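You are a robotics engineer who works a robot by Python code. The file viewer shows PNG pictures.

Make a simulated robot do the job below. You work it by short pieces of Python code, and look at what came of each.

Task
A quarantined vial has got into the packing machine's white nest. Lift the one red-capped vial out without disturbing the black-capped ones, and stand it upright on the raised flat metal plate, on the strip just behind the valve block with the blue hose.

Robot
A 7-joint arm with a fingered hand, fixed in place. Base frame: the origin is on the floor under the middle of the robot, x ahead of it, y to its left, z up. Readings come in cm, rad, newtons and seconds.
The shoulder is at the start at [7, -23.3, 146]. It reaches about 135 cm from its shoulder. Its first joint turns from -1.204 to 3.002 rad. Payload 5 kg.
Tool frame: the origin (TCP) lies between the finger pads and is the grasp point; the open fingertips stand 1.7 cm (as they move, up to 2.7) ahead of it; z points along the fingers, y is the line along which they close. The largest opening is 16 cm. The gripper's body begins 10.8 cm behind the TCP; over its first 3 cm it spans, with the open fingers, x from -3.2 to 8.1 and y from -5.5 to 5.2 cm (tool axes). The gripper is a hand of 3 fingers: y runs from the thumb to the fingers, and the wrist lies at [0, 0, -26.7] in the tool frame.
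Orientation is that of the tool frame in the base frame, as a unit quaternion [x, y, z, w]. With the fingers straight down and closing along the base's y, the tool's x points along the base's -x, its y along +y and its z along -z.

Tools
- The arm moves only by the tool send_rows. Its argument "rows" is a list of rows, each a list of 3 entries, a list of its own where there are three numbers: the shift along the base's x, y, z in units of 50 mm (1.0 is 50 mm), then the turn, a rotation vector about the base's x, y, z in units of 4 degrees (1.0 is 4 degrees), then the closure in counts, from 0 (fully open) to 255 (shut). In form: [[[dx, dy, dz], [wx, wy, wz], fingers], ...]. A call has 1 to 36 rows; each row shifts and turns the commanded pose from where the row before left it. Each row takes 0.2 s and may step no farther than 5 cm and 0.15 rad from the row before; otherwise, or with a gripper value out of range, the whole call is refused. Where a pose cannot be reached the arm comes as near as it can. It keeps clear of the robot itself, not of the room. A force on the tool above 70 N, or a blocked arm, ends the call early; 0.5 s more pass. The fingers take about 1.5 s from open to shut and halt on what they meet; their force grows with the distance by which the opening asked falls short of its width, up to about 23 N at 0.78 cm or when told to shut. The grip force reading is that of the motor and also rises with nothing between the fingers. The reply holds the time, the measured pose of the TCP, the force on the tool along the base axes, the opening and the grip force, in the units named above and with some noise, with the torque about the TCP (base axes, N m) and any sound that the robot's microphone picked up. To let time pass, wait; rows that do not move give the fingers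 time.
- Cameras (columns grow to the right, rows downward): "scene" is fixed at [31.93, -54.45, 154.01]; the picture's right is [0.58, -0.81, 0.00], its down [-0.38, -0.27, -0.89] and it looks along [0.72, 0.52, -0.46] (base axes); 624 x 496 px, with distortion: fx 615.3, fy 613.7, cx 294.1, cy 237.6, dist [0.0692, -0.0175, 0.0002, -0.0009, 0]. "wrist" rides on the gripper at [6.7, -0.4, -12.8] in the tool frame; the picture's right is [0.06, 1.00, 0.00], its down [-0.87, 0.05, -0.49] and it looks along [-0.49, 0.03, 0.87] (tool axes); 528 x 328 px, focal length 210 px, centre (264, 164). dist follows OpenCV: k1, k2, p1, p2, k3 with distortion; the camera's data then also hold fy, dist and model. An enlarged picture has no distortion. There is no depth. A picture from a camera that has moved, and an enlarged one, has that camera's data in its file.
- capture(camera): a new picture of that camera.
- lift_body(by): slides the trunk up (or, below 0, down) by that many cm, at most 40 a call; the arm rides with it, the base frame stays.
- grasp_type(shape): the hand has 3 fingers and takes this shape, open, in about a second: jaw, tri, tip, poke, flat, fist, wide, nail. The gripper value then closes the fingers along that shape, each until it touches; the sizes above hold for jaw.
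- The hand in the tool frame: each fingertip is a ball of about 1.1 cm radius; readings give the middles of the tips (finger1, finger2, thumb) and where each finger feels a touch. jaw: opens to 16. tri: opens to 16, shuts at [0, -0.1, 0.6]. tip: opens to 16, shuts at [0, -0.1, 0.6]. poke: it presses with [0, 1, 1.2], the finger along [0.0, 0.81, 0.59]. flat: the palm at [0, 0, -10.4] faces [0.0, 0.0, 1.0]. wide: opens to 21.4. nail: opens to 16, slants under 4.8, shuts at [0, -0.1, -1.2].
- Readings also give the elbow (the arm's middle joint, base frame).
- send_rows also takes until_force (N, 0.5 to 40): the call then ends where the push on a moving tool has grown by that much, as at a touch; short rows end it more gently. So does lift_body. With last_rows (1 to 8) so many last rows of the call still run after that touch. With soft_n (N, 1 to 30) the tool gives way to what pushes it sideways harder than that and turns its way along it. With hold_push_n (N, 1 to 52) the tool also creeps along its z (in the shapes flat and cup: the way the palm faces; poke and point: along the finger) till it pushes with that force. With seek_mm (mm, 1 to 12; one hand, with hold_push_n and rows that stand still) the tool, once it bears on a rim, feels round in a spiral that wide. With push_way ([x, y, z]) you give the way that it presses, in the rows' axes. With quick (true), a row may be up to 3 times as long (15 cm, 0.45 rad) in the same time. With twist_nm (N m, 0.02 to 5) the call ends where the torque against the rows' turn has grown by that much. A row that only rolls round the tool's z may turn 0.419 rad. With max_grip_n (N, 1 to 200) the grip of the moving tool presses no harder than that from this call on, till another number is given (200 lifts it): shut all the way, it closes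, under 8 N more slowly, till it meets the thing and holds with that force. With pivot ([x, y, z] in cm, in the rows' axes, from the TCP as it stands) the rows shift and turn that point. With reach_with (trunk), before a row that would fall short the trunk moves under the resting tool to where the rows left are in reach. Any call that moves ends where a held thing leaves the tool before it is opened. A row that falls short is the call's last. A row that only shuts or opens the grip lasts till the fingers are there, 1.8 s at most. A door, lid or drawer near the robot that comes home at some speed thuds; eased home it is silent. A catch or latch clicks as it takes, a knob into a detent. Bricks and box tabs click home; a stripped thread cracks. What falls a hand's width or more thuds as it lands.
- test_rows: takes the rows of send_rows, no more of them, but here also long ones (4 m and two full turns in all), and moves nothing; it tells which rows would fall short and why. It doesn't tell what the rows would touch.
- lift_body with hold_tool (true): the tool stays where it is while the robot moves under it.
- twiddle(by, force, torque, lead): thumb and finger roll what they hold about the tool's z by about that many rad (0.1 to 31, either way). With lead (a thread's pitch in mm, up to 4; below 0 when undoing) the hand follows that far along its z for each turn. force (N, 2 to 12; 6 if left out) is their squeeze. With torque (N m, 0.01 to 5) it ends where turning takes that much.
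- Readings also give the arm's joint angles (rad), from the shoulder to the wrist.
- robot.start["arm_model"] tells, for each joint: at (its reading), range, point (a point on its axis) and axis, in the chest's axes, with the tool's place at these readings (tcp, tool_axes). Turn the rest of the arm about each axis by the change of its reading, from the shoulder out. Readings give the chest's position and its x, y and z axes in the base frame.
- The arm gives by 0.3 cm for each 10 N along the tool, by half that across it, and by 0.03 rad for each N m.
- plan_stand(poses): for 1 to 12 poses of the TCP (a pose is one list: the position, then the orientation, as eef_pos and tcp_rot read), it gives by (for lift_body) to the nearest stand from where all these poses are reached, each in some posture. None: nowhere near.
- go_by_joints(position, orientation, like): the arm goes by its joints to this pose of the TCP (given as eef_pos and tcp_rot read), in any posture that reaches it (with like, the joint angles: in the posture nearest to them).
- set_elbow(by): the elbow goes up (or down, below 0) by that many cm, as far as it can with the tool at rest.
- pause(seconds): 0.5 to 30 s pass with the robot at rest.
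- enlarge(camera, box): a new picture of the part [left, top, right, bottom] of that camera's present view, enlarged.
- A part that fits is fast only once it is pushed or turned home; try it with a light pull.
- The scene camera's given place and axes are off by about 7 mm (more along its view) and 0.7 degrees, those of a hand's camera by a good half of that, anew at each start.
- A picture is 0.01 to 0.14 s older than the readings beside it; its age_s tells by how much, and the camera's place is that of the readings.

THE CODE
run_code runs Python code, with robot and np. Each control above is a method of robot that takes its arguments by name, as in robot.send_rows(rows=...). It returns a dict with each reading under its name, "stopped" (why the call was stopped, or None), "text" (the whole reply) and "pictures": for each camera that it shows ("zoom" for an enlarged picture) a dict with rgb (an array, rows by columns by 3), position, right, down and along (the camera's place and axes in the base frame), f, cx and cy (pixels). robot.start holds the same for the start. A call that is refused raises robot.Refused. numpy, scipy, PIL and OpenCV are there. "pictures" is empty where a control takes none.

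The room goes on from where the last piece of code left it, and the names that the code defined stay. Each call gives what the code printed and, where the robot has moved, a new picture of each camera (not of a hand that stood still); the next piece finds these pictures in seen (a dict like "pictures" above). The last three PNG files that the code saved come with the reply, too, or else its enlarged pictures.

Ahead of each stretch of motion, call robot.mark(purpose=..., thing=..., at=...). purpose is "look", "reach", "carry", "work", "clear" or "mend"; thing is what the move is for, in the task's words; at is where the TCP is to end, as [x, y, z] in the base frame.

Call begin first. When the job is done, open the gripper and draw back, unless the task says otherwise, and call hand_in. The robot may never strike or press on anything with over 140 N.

Request:
begin()

```text
The code runs in /workdir/runs/start0.
time: 0.0
eef_pos: [69.01, 6.28, 131.48]
tcp_rot: [0.0, 1.0, 0.001, 0.0]
ft_force: [-0.2, 0.3, -0.3]
wrist_torque: [0.01, -0.03, 0.01]
gripper_width: 15.99
finger_force: 0.1
shape: jaw
fingertips: [[1.45, 8.98, 0.68], [-1.45, 8.99, 0.74], [0.04, -9.18, 0.44]]
joint angles: [2.161, 0.25, -1.892, 1.817, -1.269, 0.51, 1.553]
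elbow: [53.69, -33.49, 175.81]
trunk travel left (down, up): [-85.0, 9.0]
chest position: [0.58, -0.32, 145.92]
chest axes: [[1.0, -0.0002, -0.0046], [0.0002, 1.0, 0.0021], [0.0046, -0.0021, 1.0]]
at 0 s; pictures: scene, wrist
```

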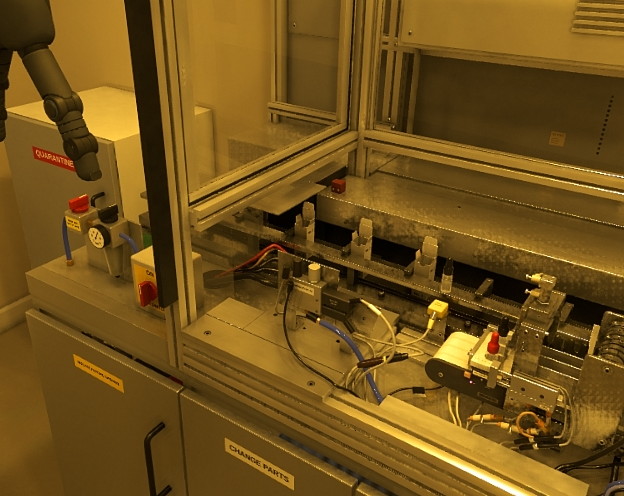

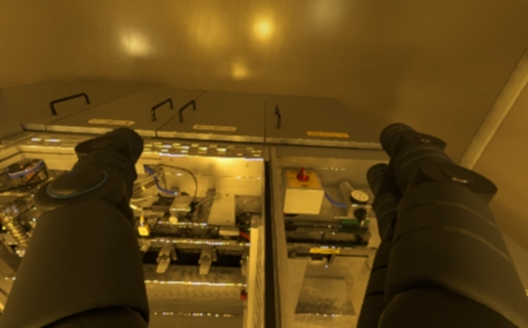

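```python
print(robot.start.keys())
for k,v in robot.start.items():
    if k not in('pictures','text'): print(k,v)
for c,p in robot.start['pictures'].items():
    print(c,{k:v for k,v in p.items() if k!='rgb'})
r=robot.enlarge(camera='scene',box=[420,270,580,430])
print({k:v for k,v in r['pictures']['zoom'].items() if k!='rgb'}, r['pictures']['zoom']['rgb'].shape)
r=robot.enlarge(camera='scene',box=[180,210,460,430])
r=robot.enlarge(camera='wrist',box=[0,110,280,328])
```

```text
dict_keys(['stopped', 'text', 'time', 'eef_pos', 'tcp_rot', 'ft_force', 'wrist_torque', 'gripper_width', 'finger_force', 'shape', 'fingertips', 'joint angles', 'elbow', 'trunk travel left (down, up)', 'chest position', 'chest axes', 'pictures', 'arm_model'])
stopped None
time 0.0
eef_pos [69.01, 6.28, 131.48]
tcp_rot [0.0, 1.0, 0.001, 0.0]
ft_force [-0.2, 0.3, -0.3]
wrist_torque [0.01, -0.03, 0.01]
gripper_width 15.99
finger_force 0.1
shape jaw
fingertips [[1.45, 8.98, 0.68], [-1.45, 8.99, 0.74], [0.04, -9.18, 0.44]]
joint angles [2.161, 0.25, -1.892, 1.817, -1.269, 0.51, 1.553]
elbow [53.69, -33.49, 175.81]
trunk travel left (down, up) [-85.0, 9.0]
chest position [0.58, -0.32, 145.92]
chest axes [[1.0, -0.0002, -0.0046], [0.0002, 1.0, 0.0021], [0.0046, -0.0021, 1.0]]
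arm_model {'at': [2.16142, 0.24906, -1.89176, 1.81689, -1.26938, 0.50964, 1.55334], 'range': [[-1.15192, 2.96706], [-0.40143, 2.56563], [-2.56563, 2.56563], [0.03491, 2.51327], [-1.46608, 1.46608], [-2.00713, 2.00713], [-3.00197, 3.00197]], 'point': [[6.32, -14.22, 0.11], [6.32, -23.02, 0.13], [19.84, -27.15, 9.3], [52.79, -33.33, 30.18], [63.02, 6.98, 20.99], [67.68, 6.87, 12.81], [67.73, 6.85, 7.31]], 'axis': [[0.0, -1.0, 0.0021], [0.5607, -0.0017, -0.828], [0.8025, -0.2453, 0.5439], [-0.4677, 0.3076, 0.8287], [0.8686, -0.014, 0.4954], [0.0178, 0.9998, -0.0029], [0.0085, -0.003, -1.0]], 'slides': [False, False, False, False, False, False, False], 'tcp': [67.91, 6.79, -13.86], 'tool_axes': [[-1.0, 0.0003, -0.0085], [0.0003, 1.0, -0.003], [0.0085, -0.003, -1.0]]}
scene {'position': array([ 31.93, -54.45, 154.01]), 'right': array([ 0.5807, -0.8141,  0.    ]), 'down': array([-0.3752, -0.2676, -0.8874]), 'along': array([ 0.7225,  0.5153, -0.4609]), 'f': 615.3, 'cx': 294.1, 'cy': 237.6, 'fy': 613.7, 'dist': array([ 0.0692, -0.0175,  0.0002, -0.0009,  0.    ]), 'model': 'radial', 'age_s': 0.129}
wrist {'position': array([ 62.6 ,   5.97, 144.36]), 'right': array([-0.062 ,  0.9981, -0.    ]), 'down': array([0.87  , 0.0541, 0.49  ]), 'along': array([ 0.4891,  0.0304, -0.8717]), 'f': 209.5, 'cx': 264.0, 'cy': 164.0, 'age_s': 0.139}
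{'position': array([ 31.93, -54.45, 154.01]), 'right': array([ 0.5807, -0.8141,  0.    ]), 'down': array([-0.3752, -0.2676, -0.8874]), 'along': array([ 0.7225,  0.5153, -0.4609]), 'f': 1919.8, 'cx': -323.2, 'cy': -100.0, 'age_s': 0.129} (497, 624, 3)
at 0 s; pictures: 002_zoom.png, 003_zoom.png, 004_zoom.png
```

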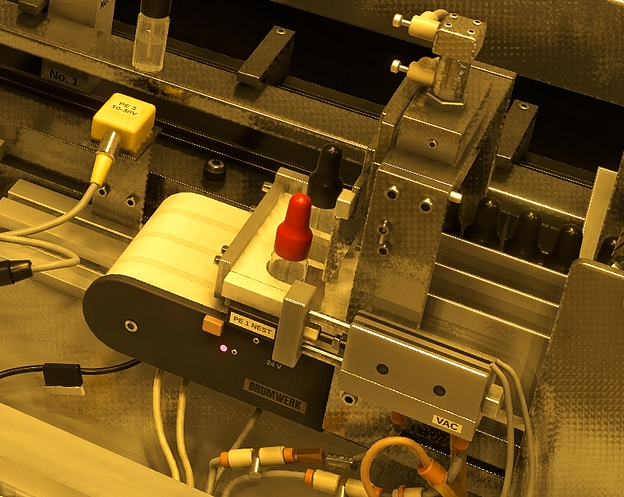

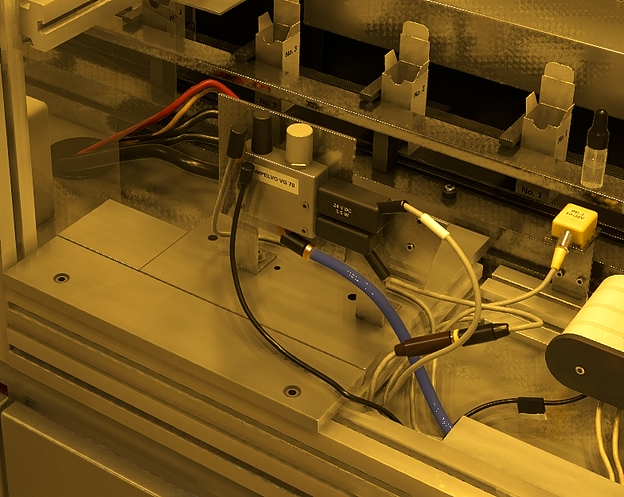

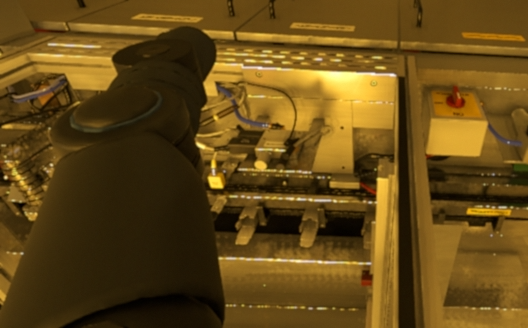

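```python
from PIL import Image
import cv2
Z={}
def zoom(cam,box,name,gamma=0.75):
    r=robot.enlarge(camera=cam,box=box)
    p=r['pictures']['zoom']; Z[name]=p
    im=p['rgb'].astype(float)
    # white balance
    m=im.reshape(-1,3).mean(0)
    g=np.clip(im/255,0,1)**gamma
    im2=np.clip(g*255,0,255).astype(np.uint8)
    im2=cv2.resize(im2,None,fx=1.6,fy=1.6,interpolation=cv2.INTER_CUBIC)
    Image.fromarray(im2).save(name+'.png')
    return p
zoom('scene',[250,220,390,332],'a')
zoom('scene',[330,240,470,352],'b')
zoom('wrist',[190,120,310,230],'c')
```

```text
at 0 s; pictures: a.png, b.png, c.png
```

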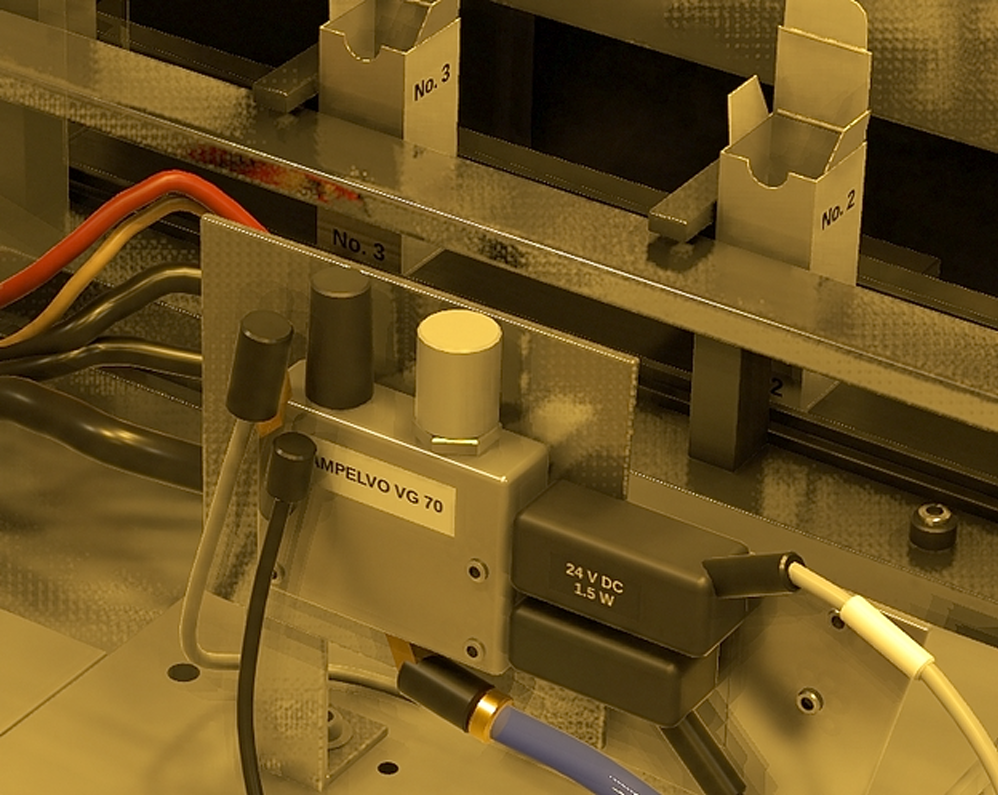

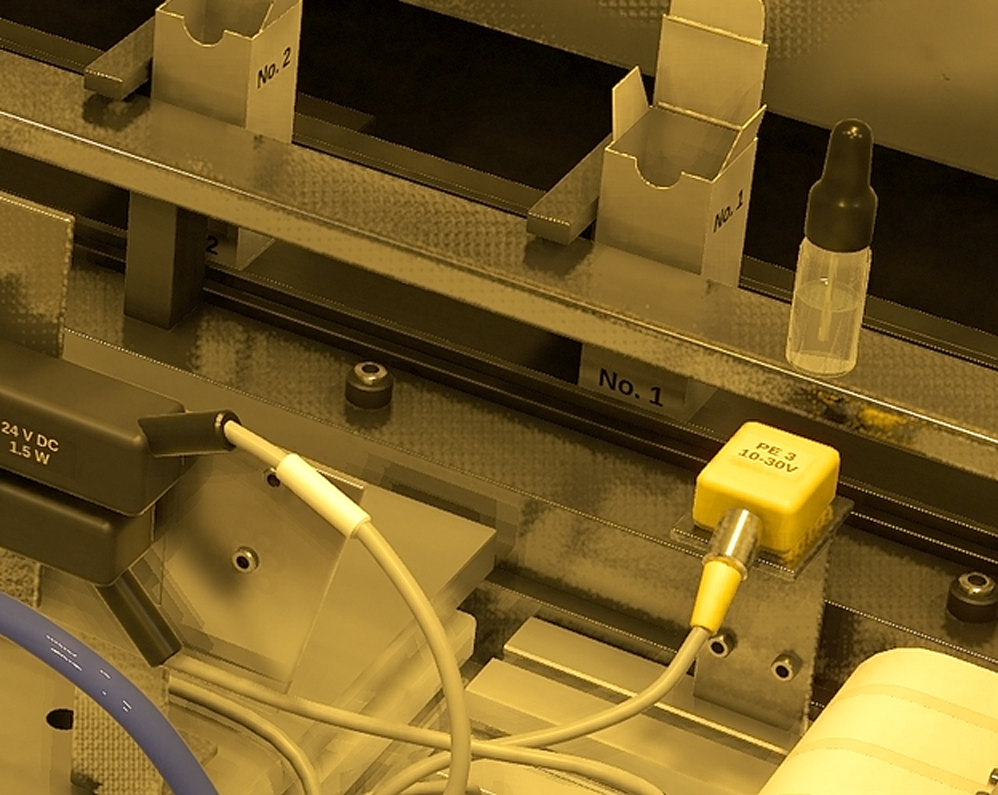

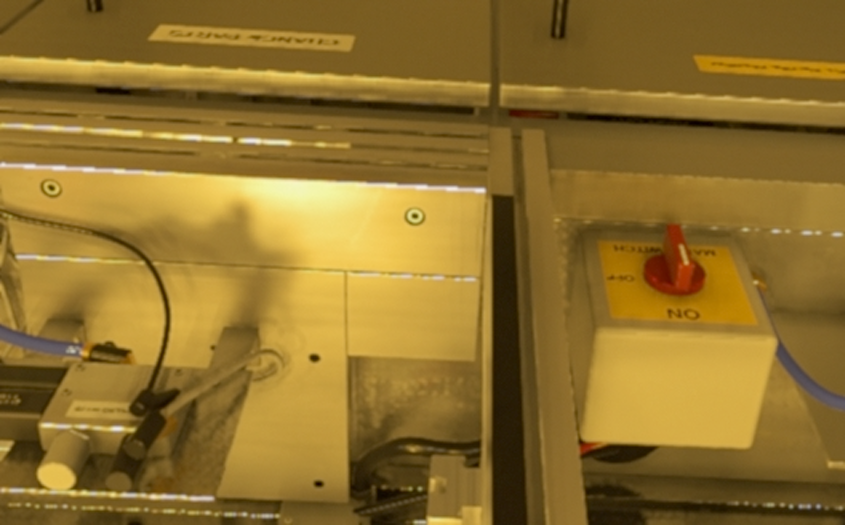

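```python
zoom('wrist',[130,170,280,290],'d')
zoom('wrist',[0,140,90,260],'e')
zoom('scene',[455,295,545,385],'f')
```

```text
at 0 s; pictures: d.png, e.png, f.png
```

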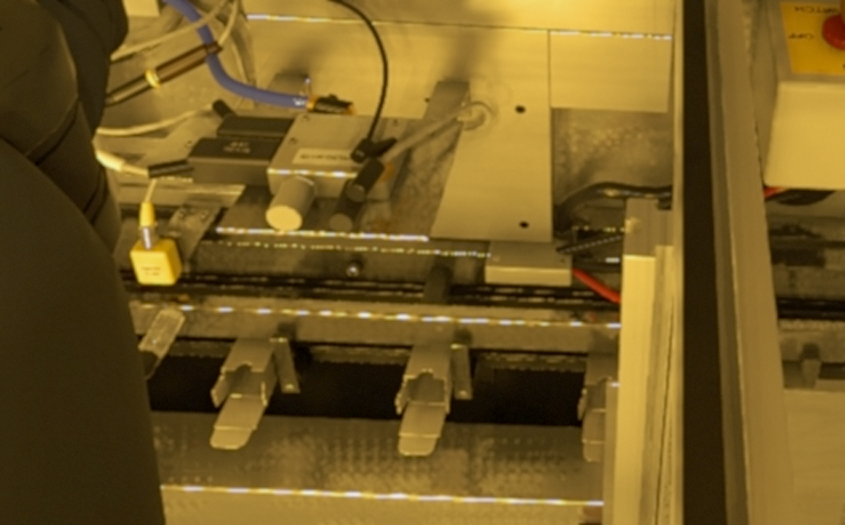

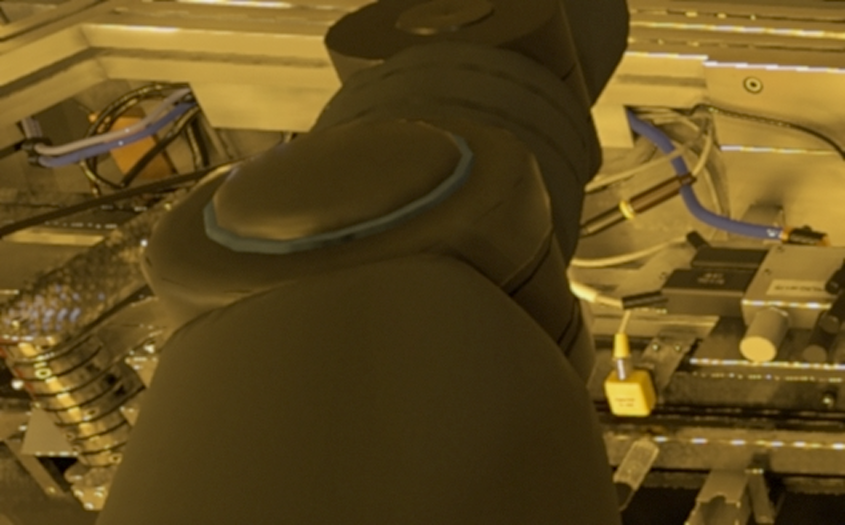

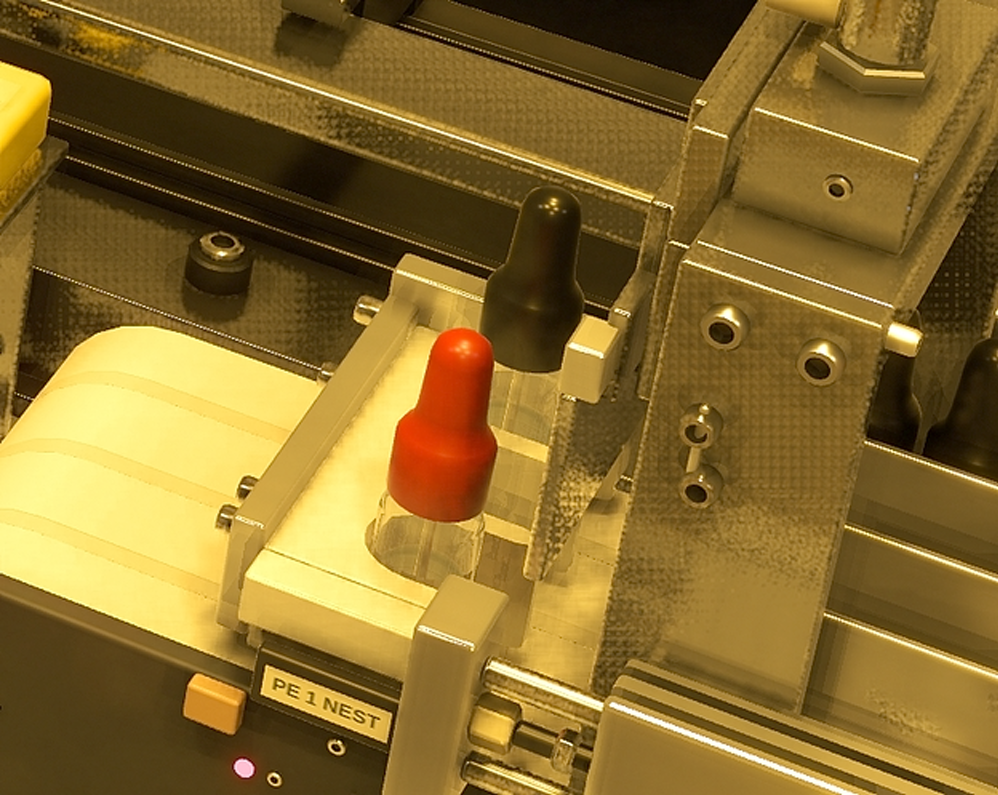

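```python
def rayp(p,u,v):
    d=np.array(p['along'])+np.array(p['right'])*(u-p['cx'])/p['f']+np.array(p['down'])*(v-p['cy'])/p['f']
    return np.array(p['position'],float),d/np.linalg.norm(d)
def ray(n,u,v,s=1.6):
    return rayp(Z[n],(u+.5)/s-.5,(v+.5)/s-.5)
def tri(*rs):
    A=np.zeros((3,3));b=np.zeros(3)
    for o,d in rs:
        M=np.eye(3)-np.outer(d,d);A+=M;b+=M@o
    x=np.linalg.solve(A,b)
    return x.round(2),[round(float(np.linalg.norm(np.cross(x-o,d))),2) for o,d in rs]
def atz(r,z):
    o,d=r; return (o+d*(z-o[2])/d[2]).round(2)
def atx(r,x):
    o,d=r; return (o+d*(x-o[0])/d[0]).round(2)
def aty(r,y):
    o,d=r; return (o+d*(y-o[1])/d[1]).round(2)
zoom('scene',[180,210,460,430],'g')
print('knob',tri(ray('a',459,331),ray('d',284,216)))
print('sensor',tri(ray('b',768,457),ray('d',153,269)))
print('vial base',tri(ray('b',822,358),ray('d',170,318)))
print('screwL',tri(ray('g',61,278,1),ray('c',415,216)))
print('screwR',tri(ray('g',292,391,1),ray('c',51,187)))
print('bolt',tri(ray('b',370,372),ray('d',353,268)))
print('backplate L',tri(ray('a',204,216),ray('d',430,238)))
print('backplate R',tri(ray('a',637,358),ray('d',218,230)))
zoom('scene',[0,0,312,248],'h')
zoom('scene',[312,0,624,248],'i')
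```

```text
knob (array([ 96.99, -11.98, 109.42]), [0.51, 0.51])
sensor (array([111.09, -25.91, 100.65]), [0.53, 0.53])
vial base (array([115.16, -25.41, 101.05]), [0.62, 0.62])
screwL (array([90.26,  3.71, 94.96]), [0.64, 0.64])
screwR (array([ 89.78, -16.6 ,  94.95]), [0.53, 0.53])
bolt (array([114.57, -14.4 ,  96.74]), [0.48, 0.48])
backplate L (array([ 98.07,  -4.68, 109.36]), [0.56, 0.56])
backplate R (array([ 98.19, -15.51, 109.41]), [0.5, 0.5])
at 0 s; pictures: g.png, h.png, i.png
```

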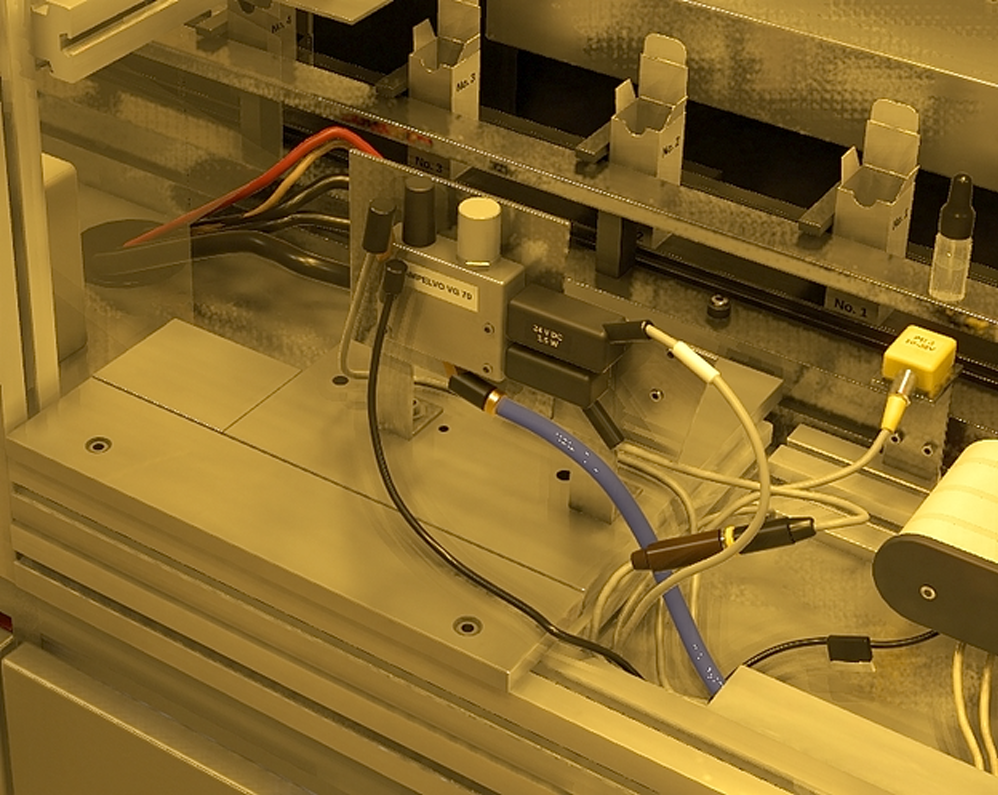

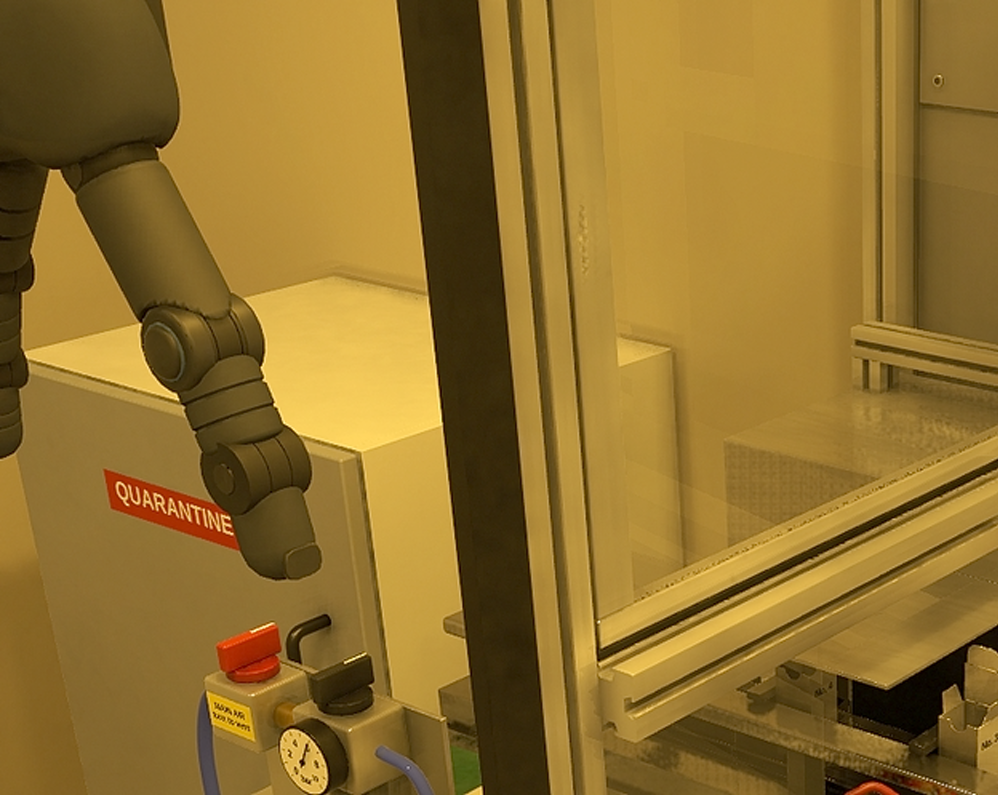

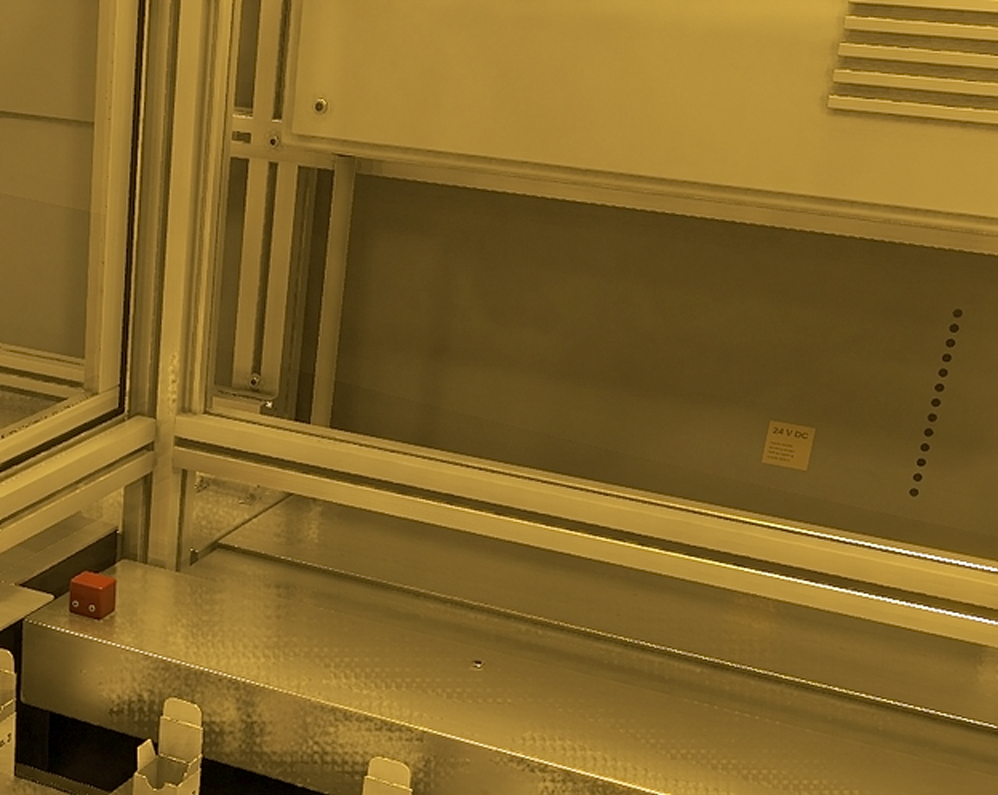

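```python
print('plate back edge wrist',atz(ray('d',500,240),95),atz(ray('d',552,241),95))
print('plate corner b',atz(ray('b',495,530),95),atz(ray('b',365,485),95),atz(ray('b',290,690),95),atz(ray('b',65,330),95))
print('screws b',atz(ray('b',245,560),95),atz(ray('b',272,478),95))
print('rail scene',atz(ray('b',0,112),101),atz(ray('b',998,445),101),atz(ray('b',300,145),101),atz(ray('b',740,288),101))
print('rail wrist',atz(ray('d',200,309),101),atz(ray('d',600,325),101),atz(ray('d',350,346),101),atz(ray('d',550,354),101))
print('black vial top',atx(ray('b',851,120),115.16),atx(ray('b',838,240),115.16))
for z in (104,106,108,110):
    print('red top',z,atz(ray('f',462,338),z),'black',atz(ray('f',553,196),z))
zoom('scene',[340,290,440,390],'j',0.9)
zoom('wrist',[140,190,230,246],'k',0.9)
zoom('scene',[470,330,624,496],'l')
```

```text
plate back edge wrist [113.61  -4.23  95.  ] [113.47  -0.4   95.  ]
plate corner b [111.82 -19.06  95.  ] [111.71 -15.66  95.  ] [103.52 -18.19  95.  ] [113.49  -6.09  95.  ]
screws b [107.32 -14.87  95.  ] [110.67 -13.69  95.  ]
rail scene [112.96  -4.29 101.  ] [113.02 -30.14 101.  ] [115.83 -11.19 101.  ] [115.86 -22.8  101.  ]
rail wrist [115.17 -23.67 101.  ] [115.07   3.63 101.  ] [118.32 -13.88 101.  ] [118.29   0.16 101.  ]
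black vial top [115.16 -25.14 106.55] [115.16 -25.21 103.47]
red top 104 [103.28 -36.92 104.  ] black [107.84 -36.79 104.  ]
red top 106 [100.43 -37.62 106.  ] black [104.81 -37.5  106.  ]
red top 108 [ 97.57 -38.32 108.  ] black [101.77 -38.2  108.  ]
red top 110 [ 94.72 -39.02 110.  ] black [ 98.73 -38.91 110.  ]
at 0 s; pictures: j.png, k.png, l.png
```

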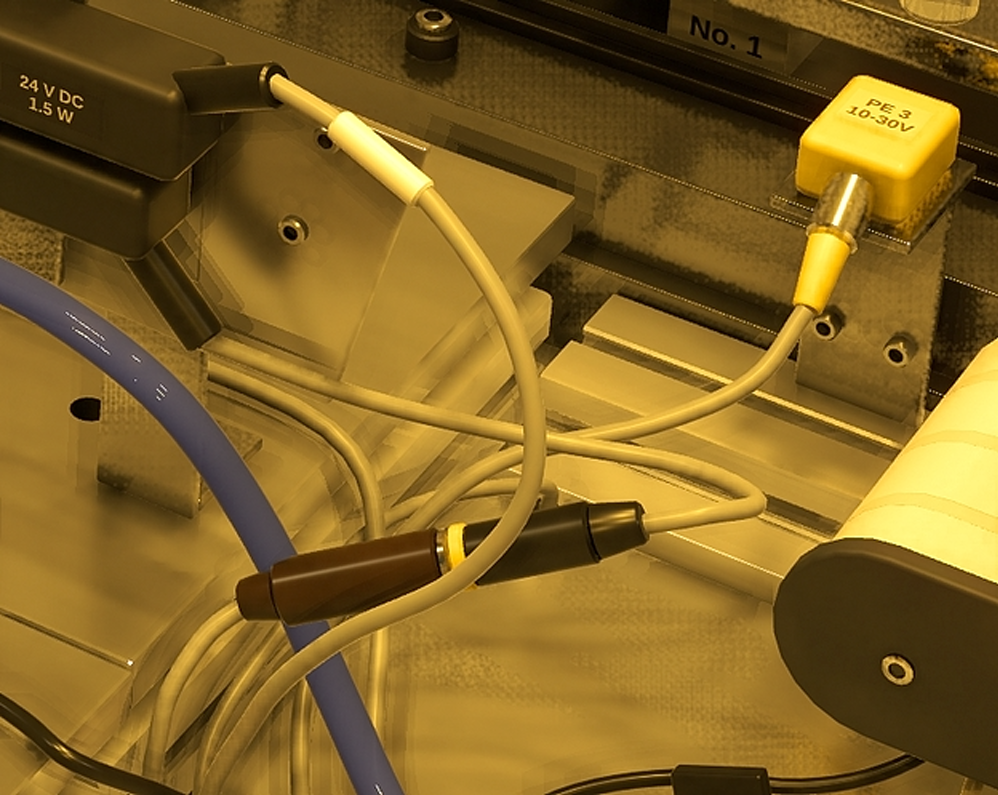

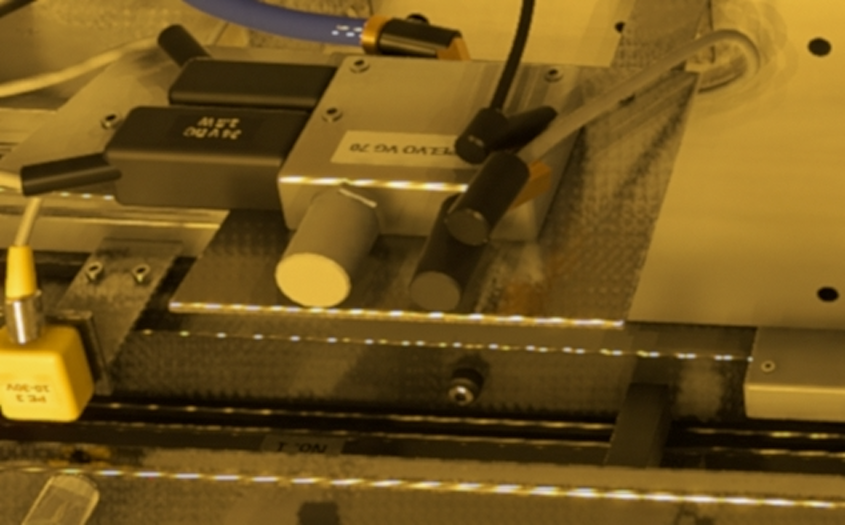

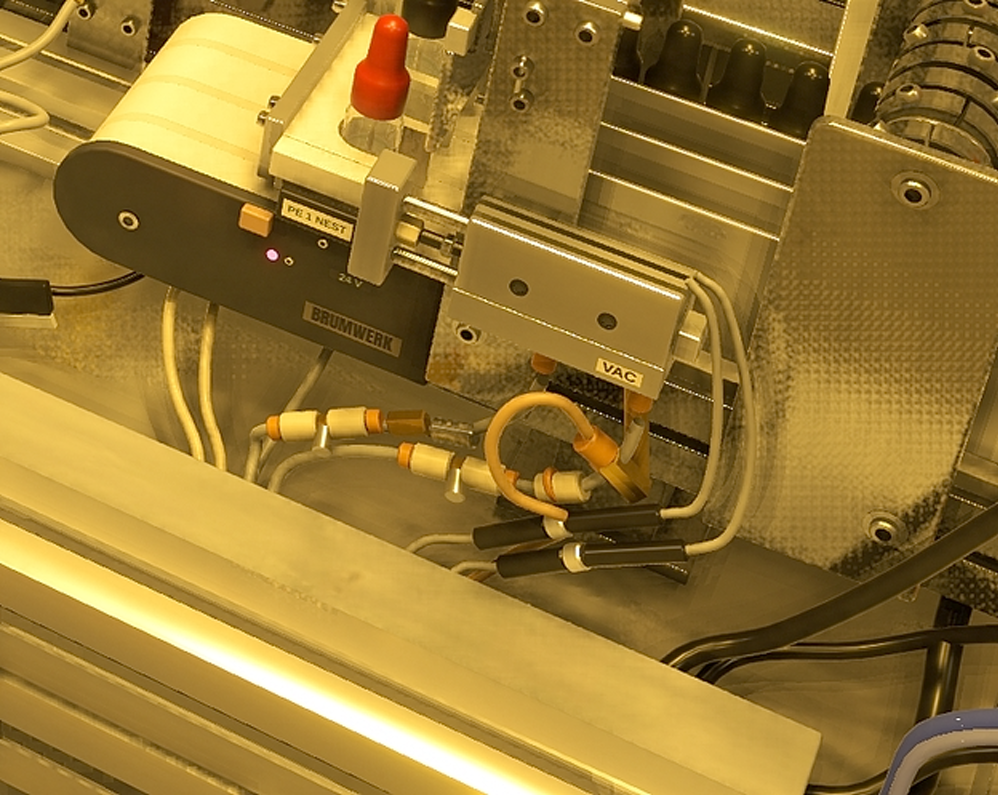

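```python
print('screw',tri(ray('j',292,229),ray('k',110,122)))
print('corner',tri(ray('j',340,378),ray('k',165,45)))
print('sens screw1',tri(ray('j',826,325),ray('k',141,273)),tri(ray('j',898,351),ray('k',94,271)))
print('solenoid',tri(ray('a',594,584),ray('k',208,128)))
print('hose',tri(ray('a',485,715),ray('k',372,36)))
print('bolt',tri(ray('j',432,18),ray('k',463,392)))
print('hole',tri(ray('a',183,672),ray('k',819,47)))
for n in Z: print(n,Z[n]['f'],Z[n]['cx'],Z[n]['cy'])
zoom('scene',[330,270,410,334],'m',0.8)
zoom('wrist',[130,185,190,222],'n',0.8)
zoom('scene',[480,255,600,385],'o',0.8)
```

```text
screw (array([ 98.22, -19.95, 102.87]), [0.58, 0.58])
corner (array([ 99.11, -20.51,  98.91]), [0.27, 0.27])
sens screw1 (array([111.63, -25.19,  95.02]), [0.58, 0.58]) (array([111.64, -26.75,  95.02]), [0.57, 0.57])
solenoid (array([ 96.15, -15.99, 105.28]), [0.58, 0.58])
hose (array([ 96.32, -13.39, 100.95]), [0.65, 0.65])
bolt (array([114.73, -14.32,  96.74]), [0.54, 0.54])
hole (array([100.47,  -2.19,  95.2 ]), [0.65, 0.65])
a 2724.9 197.3 78.1
b 2729.0 -155.9 -10.8
c 624.8 305.7 131.2
d 572.7 425.3 -16.4
e 572.7 721.6 65.6
f 3408.0 -818.1 -315.3
g 1376.0 254.4 64.9
h 1240.0 585.6 475.5
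i 1240.0 -31.4 475.5
j 3062.5 -163.7 -260.6
k 1227.2 726.7 -152.3
l 1862.5 -360.3 -275.3
at 0 s; pictures: m.png, n.png, o.png
```

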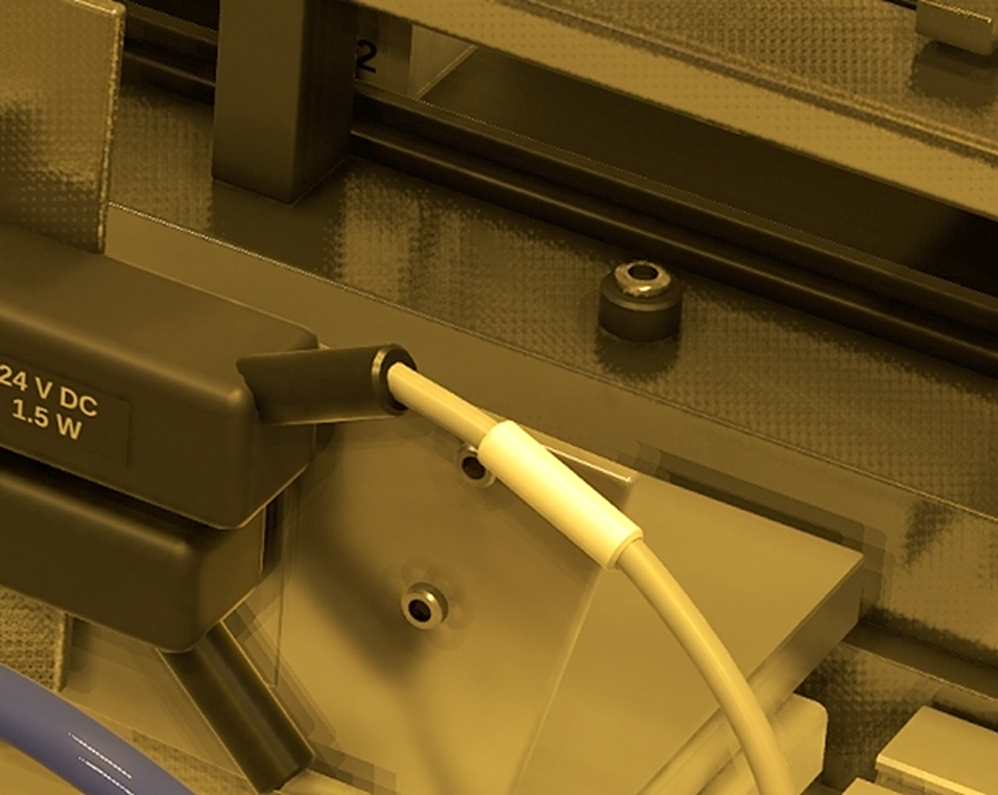

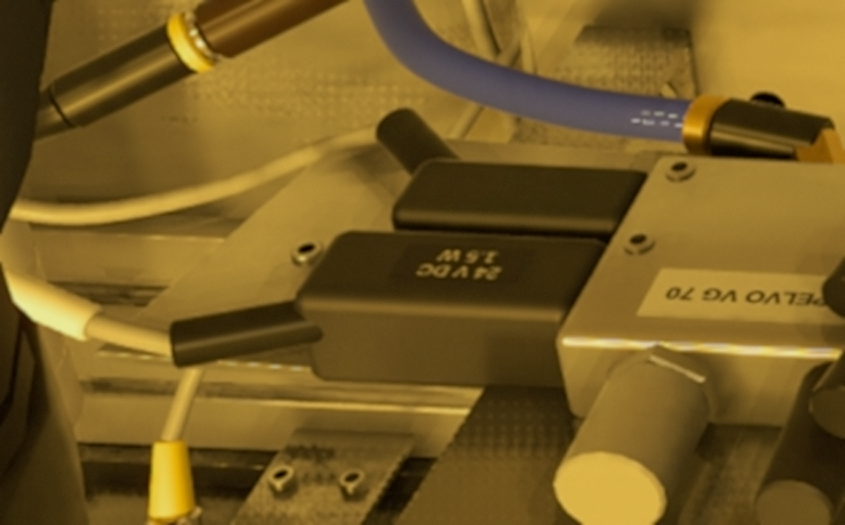

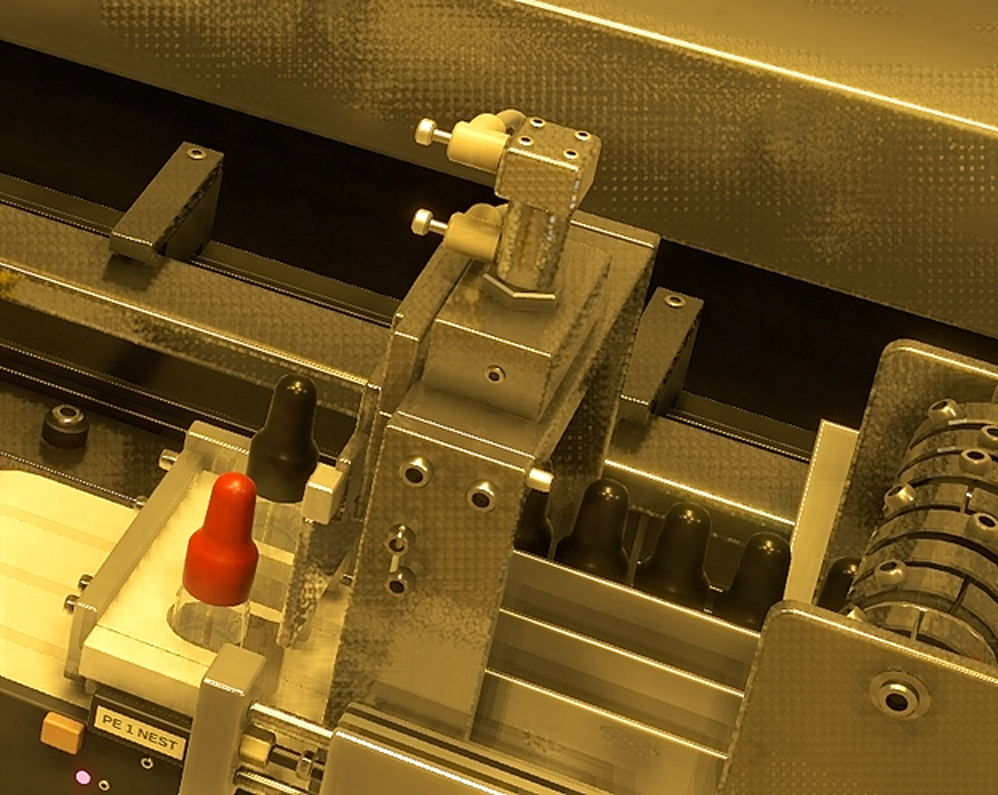

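```python
from scipy.spatial.transform import Rotation as R
def angw(n,a,b):
    d1=ray(n,*a)[1];d2=ray(n,*b)[1];return np.arccos(d1@d2)
zoom('scene',[430,250,470,300],'p',0.8)
zoom('scene',[475,312,525,365],'q',0.8)
def quat(tilt,yaw=0,roll=0):
    base=R.from_quat([0,1,0,0])
    return (R.from_euler('z',yaw,degrees=True)*R.from_euler('y',-tilt,degrees=True)*base*R.from_euler('z',roll,degrees=True))
for nm,pos in (('nest',[100,-37.7,104.5]),('A',[106,-10,99.5]),('B',[115.5,-10,105])):
    for t in (0,10,20,30,40):
        for roll in (0,180):
            try:
                r=robot.plan_stand(poses=[list(pos)+list(quat(t,0,roll).as_quat())])
                print(nm,t,roll,r['text'][:150].replace('\n',' '))
            except Exception as e: print(nm,t,roll,e)
```

```text
nest 0 0 by: -10.0
nest 0 180 by: -10.0
nest 10 0 by: -10.0
nest 10 180 by: -10.0
nest 20 0 by: 0.0
nest 20 180 by: 0.0
nest 30 0 by: 0.0
nest 30 180 by: 0.0
nest 40 0 by: 0.0
nest 40 180 by: 0.0
A 0 0 by: -10.0
A 0 180 by: -10.0
A 10 0 by: -10.0
A 10 180 by: -10.0
A 20 0 by: -10.0
A 20 180 by: -10.0
A 30 0 by: -20.0
A 30 180 by: -20.0
A 40 0 by: 0.0
A 40 180 by: 0.0
B 0 0 by: None
B 0 180 by: None
B 10 0 by: None
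B 10 180 by: None
B 20 0 by: -10.0
B 20 180 by: -10.0
B 30 0 by: -10.0
B 30 180 by: -10.0
B 40 0 by: -10.0
B 40 180 by: -10.0
at 0 s; pictures: scene, wrist, p.png, q.png
```

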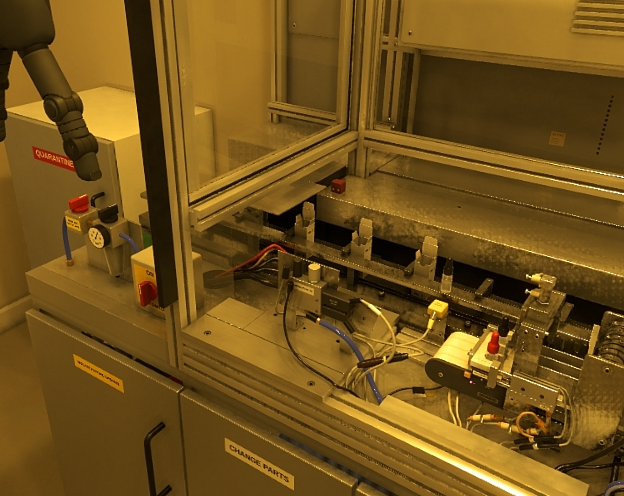

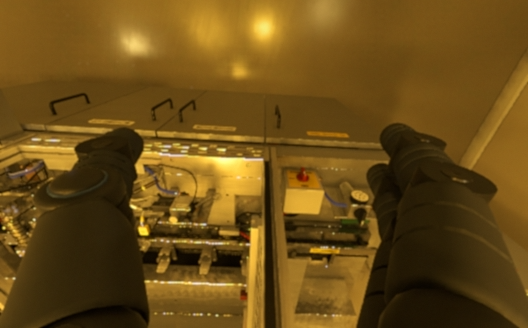

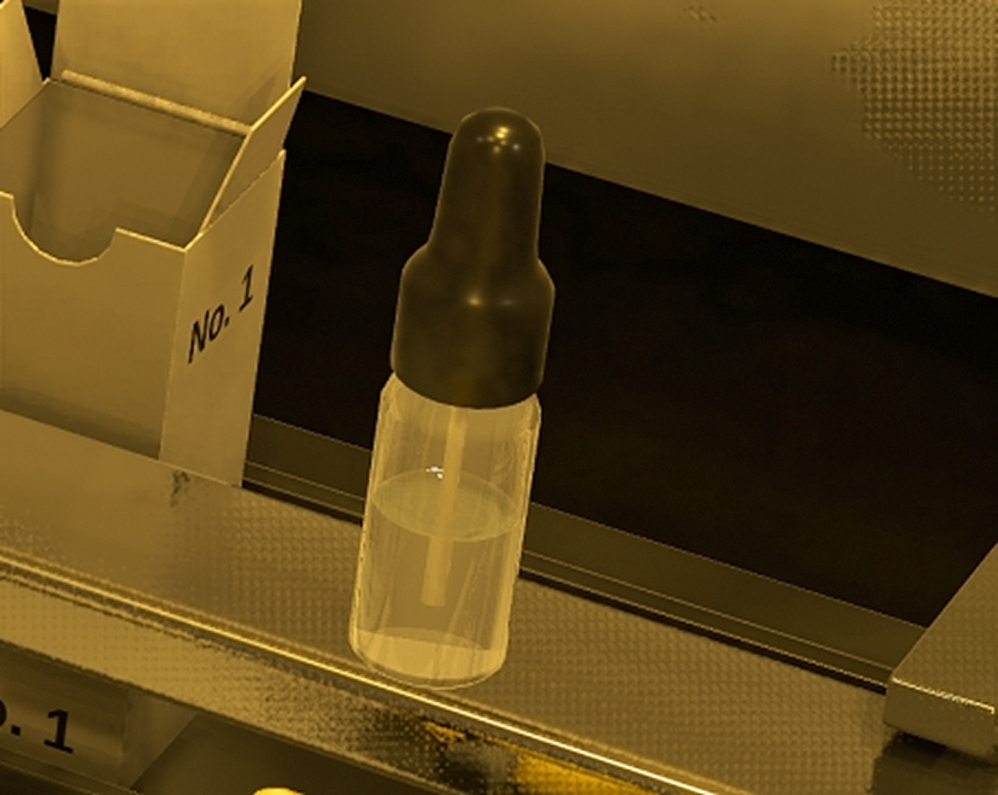

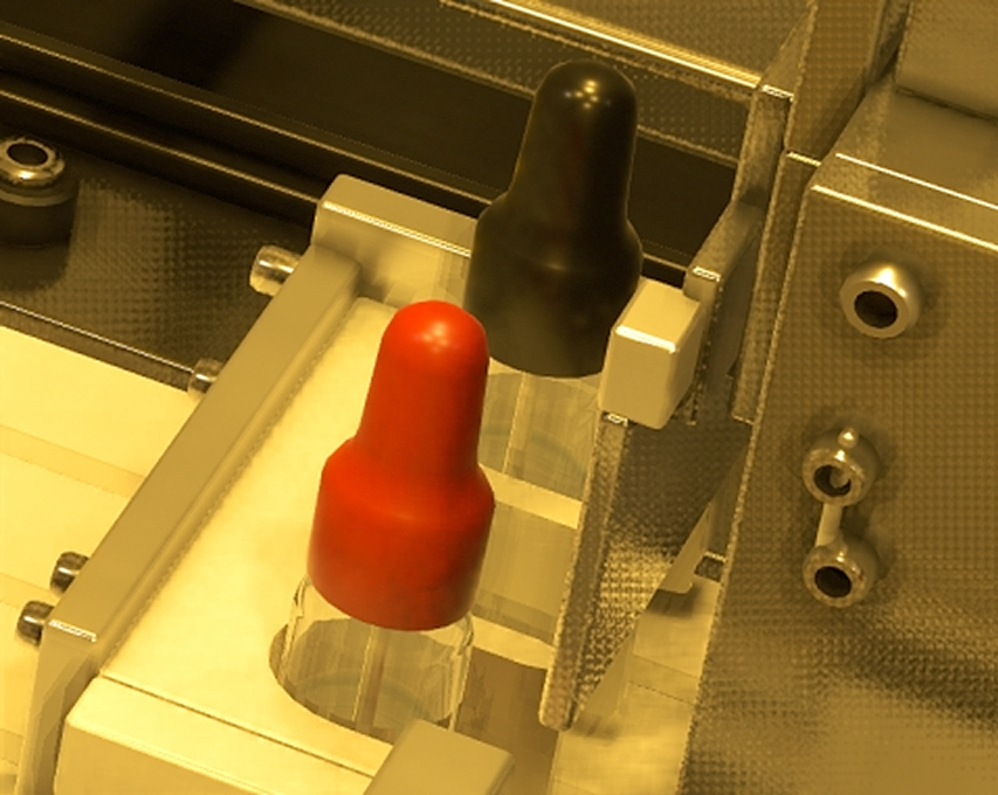

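```python
a0=angw('p',(396,315),(550,334)); a1=angw('q',(314,522),(489,553)); a2=angw('q',(470,270),(637,292))
o=Z['p']['position']
base=atx(ray('p',428,650),115.3);print('base',base)
top=atx(ray('p',499,150),115.3);print('top ball centre',top)
mid=atx(ray('p',473,325),115.3);D=np.linalg.norm(mid-o);print(mid,D,'dia',D*a0)
dia=D*a0
for nm,a,uv,uv2 in (('red',a1,(401,537),(436,352)),('black',a2,(553,281),(585,112))):
    oo,d=ray('q',*uv);P=oo+d*dia/a;print(nm,P,atx(ray('q',*uv2),P[0]))
for uv in [(499,108),(476,277),(466,365),(428,650)]: print(uv,atx(ray('p',*uv),115.3))
print('bulb dia',angw('p',(438,190),(544,203))*D,'glass',angw('p',(362,520),(524,540))*D)
```

```text
base [115.3  -25.14 100.16]
top ball centre [115.3  -25.18 106.05]
[115.3  -25.16 104.02] 101.52566719800467 dia 1.5107662684973753
red [102.12318877 -37.26404758 102.42771259] [102.12 -37.27 104.47]
black [107.91650418 -36.80013187 101.61907815] [107.92 -36.8  103.56]
(499, 108) [115.3  -25.13 106.51]
(476, 277) [115.3  -25.12 104.57]
(466, 365) [115.3  -25.14 103.55]
(428, 650) [115.3  -25.14 100.16]
bulb dia 1.0398726214431702 glass 1.5886449536918048
at 0 s; pictures: none, as the robot has not moved
```

```python
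def show(r):
    for k in ('stopped','time','eef_pos','tcp_rot','ft_force','wrist_torque','gripper_width','finger_force','fingertips','joint angles','elbow','chest position'):
        print(k,r.get(k))
    for k in r:
        if k not in robot.start: print(k,r[k])
robot.mark(purpose='reach',thing='red-capped vial',at=[102,-37.3,104])
r=robot.grasp_type(shape='tip')
r=robot.lift_body(by=-10); show(r); last=r
from scipy.spatial.transform import Slerp
def mkrows(p0,R0,ps,Rs,gs):
    rows=[];p=np.array(p0,float);Rc=R0
    for P,Rn,g in zip(ps,Rs,gs):
        rows.append([list(map(float,(np.array(P)-p)/5)),list(map(float,np.degrees((Rn*Rc.inv()).as_rotvec())/4)),float(g)])
        p=np.array(P,float);Rc=Rn
    return rows
p0=np.array(last['eef_pos']);R0=R.from_quat(last['tcp_rot'])
for sgn in (1,-1):
    N=26;s=np.arange(1,N+1)/N
    goal=np.array([97,-37,118.])
    ps=[p0+(goal-p0)*t for t in s];Rs=[quat(22*t,0,sgn*180*t) for t in s]
    rows=mkrows(p0,R0,ps,Rs,[190]*N)
    print(sgn,robot.test_rows(rows=rows)['text'])
```

```text
stopped None
time 2.7
eef_pos [69.12, 6.26, 121.54]
tcp_rot [0.0, 1.0, 0.001, -0.001]
ft_force [-0.3, 0.9, 0.8]
wrist_torque [-0.01, 0.02, -0.04]
gripper_width 15.99
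finger_force 0.0
fingertips [[1.45, 8.98, 0.68], [-1.45, 8.99, 0.74], [0.04, -9.18, 0.44]]
joint angles [2.161, 0.25, -1.892, 1.817, -1.267, 0.51, 1.553]
elbow [53.65, -33.72, 166.01]
chest position [0.72, -0.29, 136.08]
1 would fall short: row 17, 18, 19, 20, 21, 22, 23, 24, 25, 26 (row 17: joint 5, 7 at its end (1 is at the shoulder); short by 0.7 cm and 0.052 rad; another posture of the arm reaches the last pose; with reach_with the robot looks for a place from which the rows are in reach)
fingertips at the last pose, as now bent (base frame): [[98.5, -45.8, 117.8], [95.7, -45.8, 116.7], [97.0, -27.6, 117.4]]
-1 every row is in reach
fingertips at the last pose, as now bent (base frame): [[98.5, -45.8, 117.8], [95.7, -45.8, 116.7], [97.0, -27.6, 117.5]]
at 3 s; pictures: scene, wrist
```

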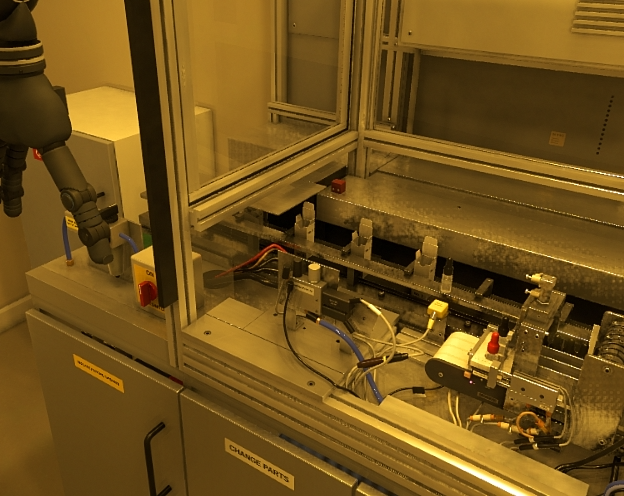

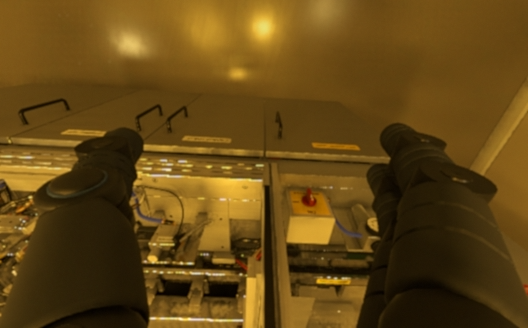

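```python
print('tower top',[atx(ray('o',553,137),x) for x in (103,106,109)])
N=27;u=np.arange(1,N+1)/N
s=np.interp(u,[0,.08,.92,1],[0,.055,.945,1])
goal=np.array([97.5,-37,116.5])
ctrl=np.array([84,-30,123.])
ps=[(1-t)**2*p0+2*t*(1-t)*ctrl+t*t*goal for t in s];Rs=[quat(22*t,0,-180*t) for t in s]
gs=[min(195,195*(i+1)/12) for i in range(N)]
rows=mkrows(p0,R0,ps,Rs,gs)
print(max(np.linalg.norm(r[0])*5 for r in rows),max(np.radians(np.linalg.norm(r[1])*4) for r in rows))
Rg=quat(22,0,-180)
for tgt in ([115.5,-10,105.5],[107,-10,100.5]):
    ex=[[102,-37.3,104.3],[101,-37,114],[tgt[0],tgt[1],114],tgt]
    print(robot.test_rows(rows=rows+mkrows(goal,Rg,ex,[Rg]*4,[195]*4))['text'])
t=robot.test_rows(rows=rows)['text']
if t.startswith('every'):
    last=robot.send_rows(rows=rows);show(last)
    cmd=goal.copy()
```

```text
tower top [array([103.  , -41.9 , 114.69]), array([106.  , -41.38, 113.03]), array([109.  , -40.85, 111.37])]
2.8447264902663387 0.12419742590643575
every row is in reach
fingertips at the last pose, as now bent (base frame): [[117.0, -19.0, 105.4], [114.3, -19.0, 104.3], [115.6, -0.8, 105.0]]
every row is in reach
fingertips at the last pose, as now bent (base frame): [[108.5, -19.0, 100.4], [105.8, -19.0, 99.3], [107.1, -0.8, 100.0]]
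stopped None
time 9.1
eef_pos [97.37, -36.89, 116.46]
tcp_rot [0.982, -0.003, 0.19, -0.001]
ft_force [0.1, 0.2, 0.0]
wrist_torque [-0.02, -0.01, -0.02]
gripper_width 3.64
finger_force 0.0
fingertips [[1.5, 2.89, 0.61], [-1.5, 2.86, 0.61], [-0.02, -2.98, 0.49]]
joint angles [2.114, 0.703, -2.196, 1.508, -1.058, 0.148, -2.33]
elbow [46.63, -57.31, 157.13]
chest position [0.66, -0.64, 136.0]
joints allow a turn about the tool's z of [5.411, -0.698]
at 9 s; pictures: scene, wrist
```

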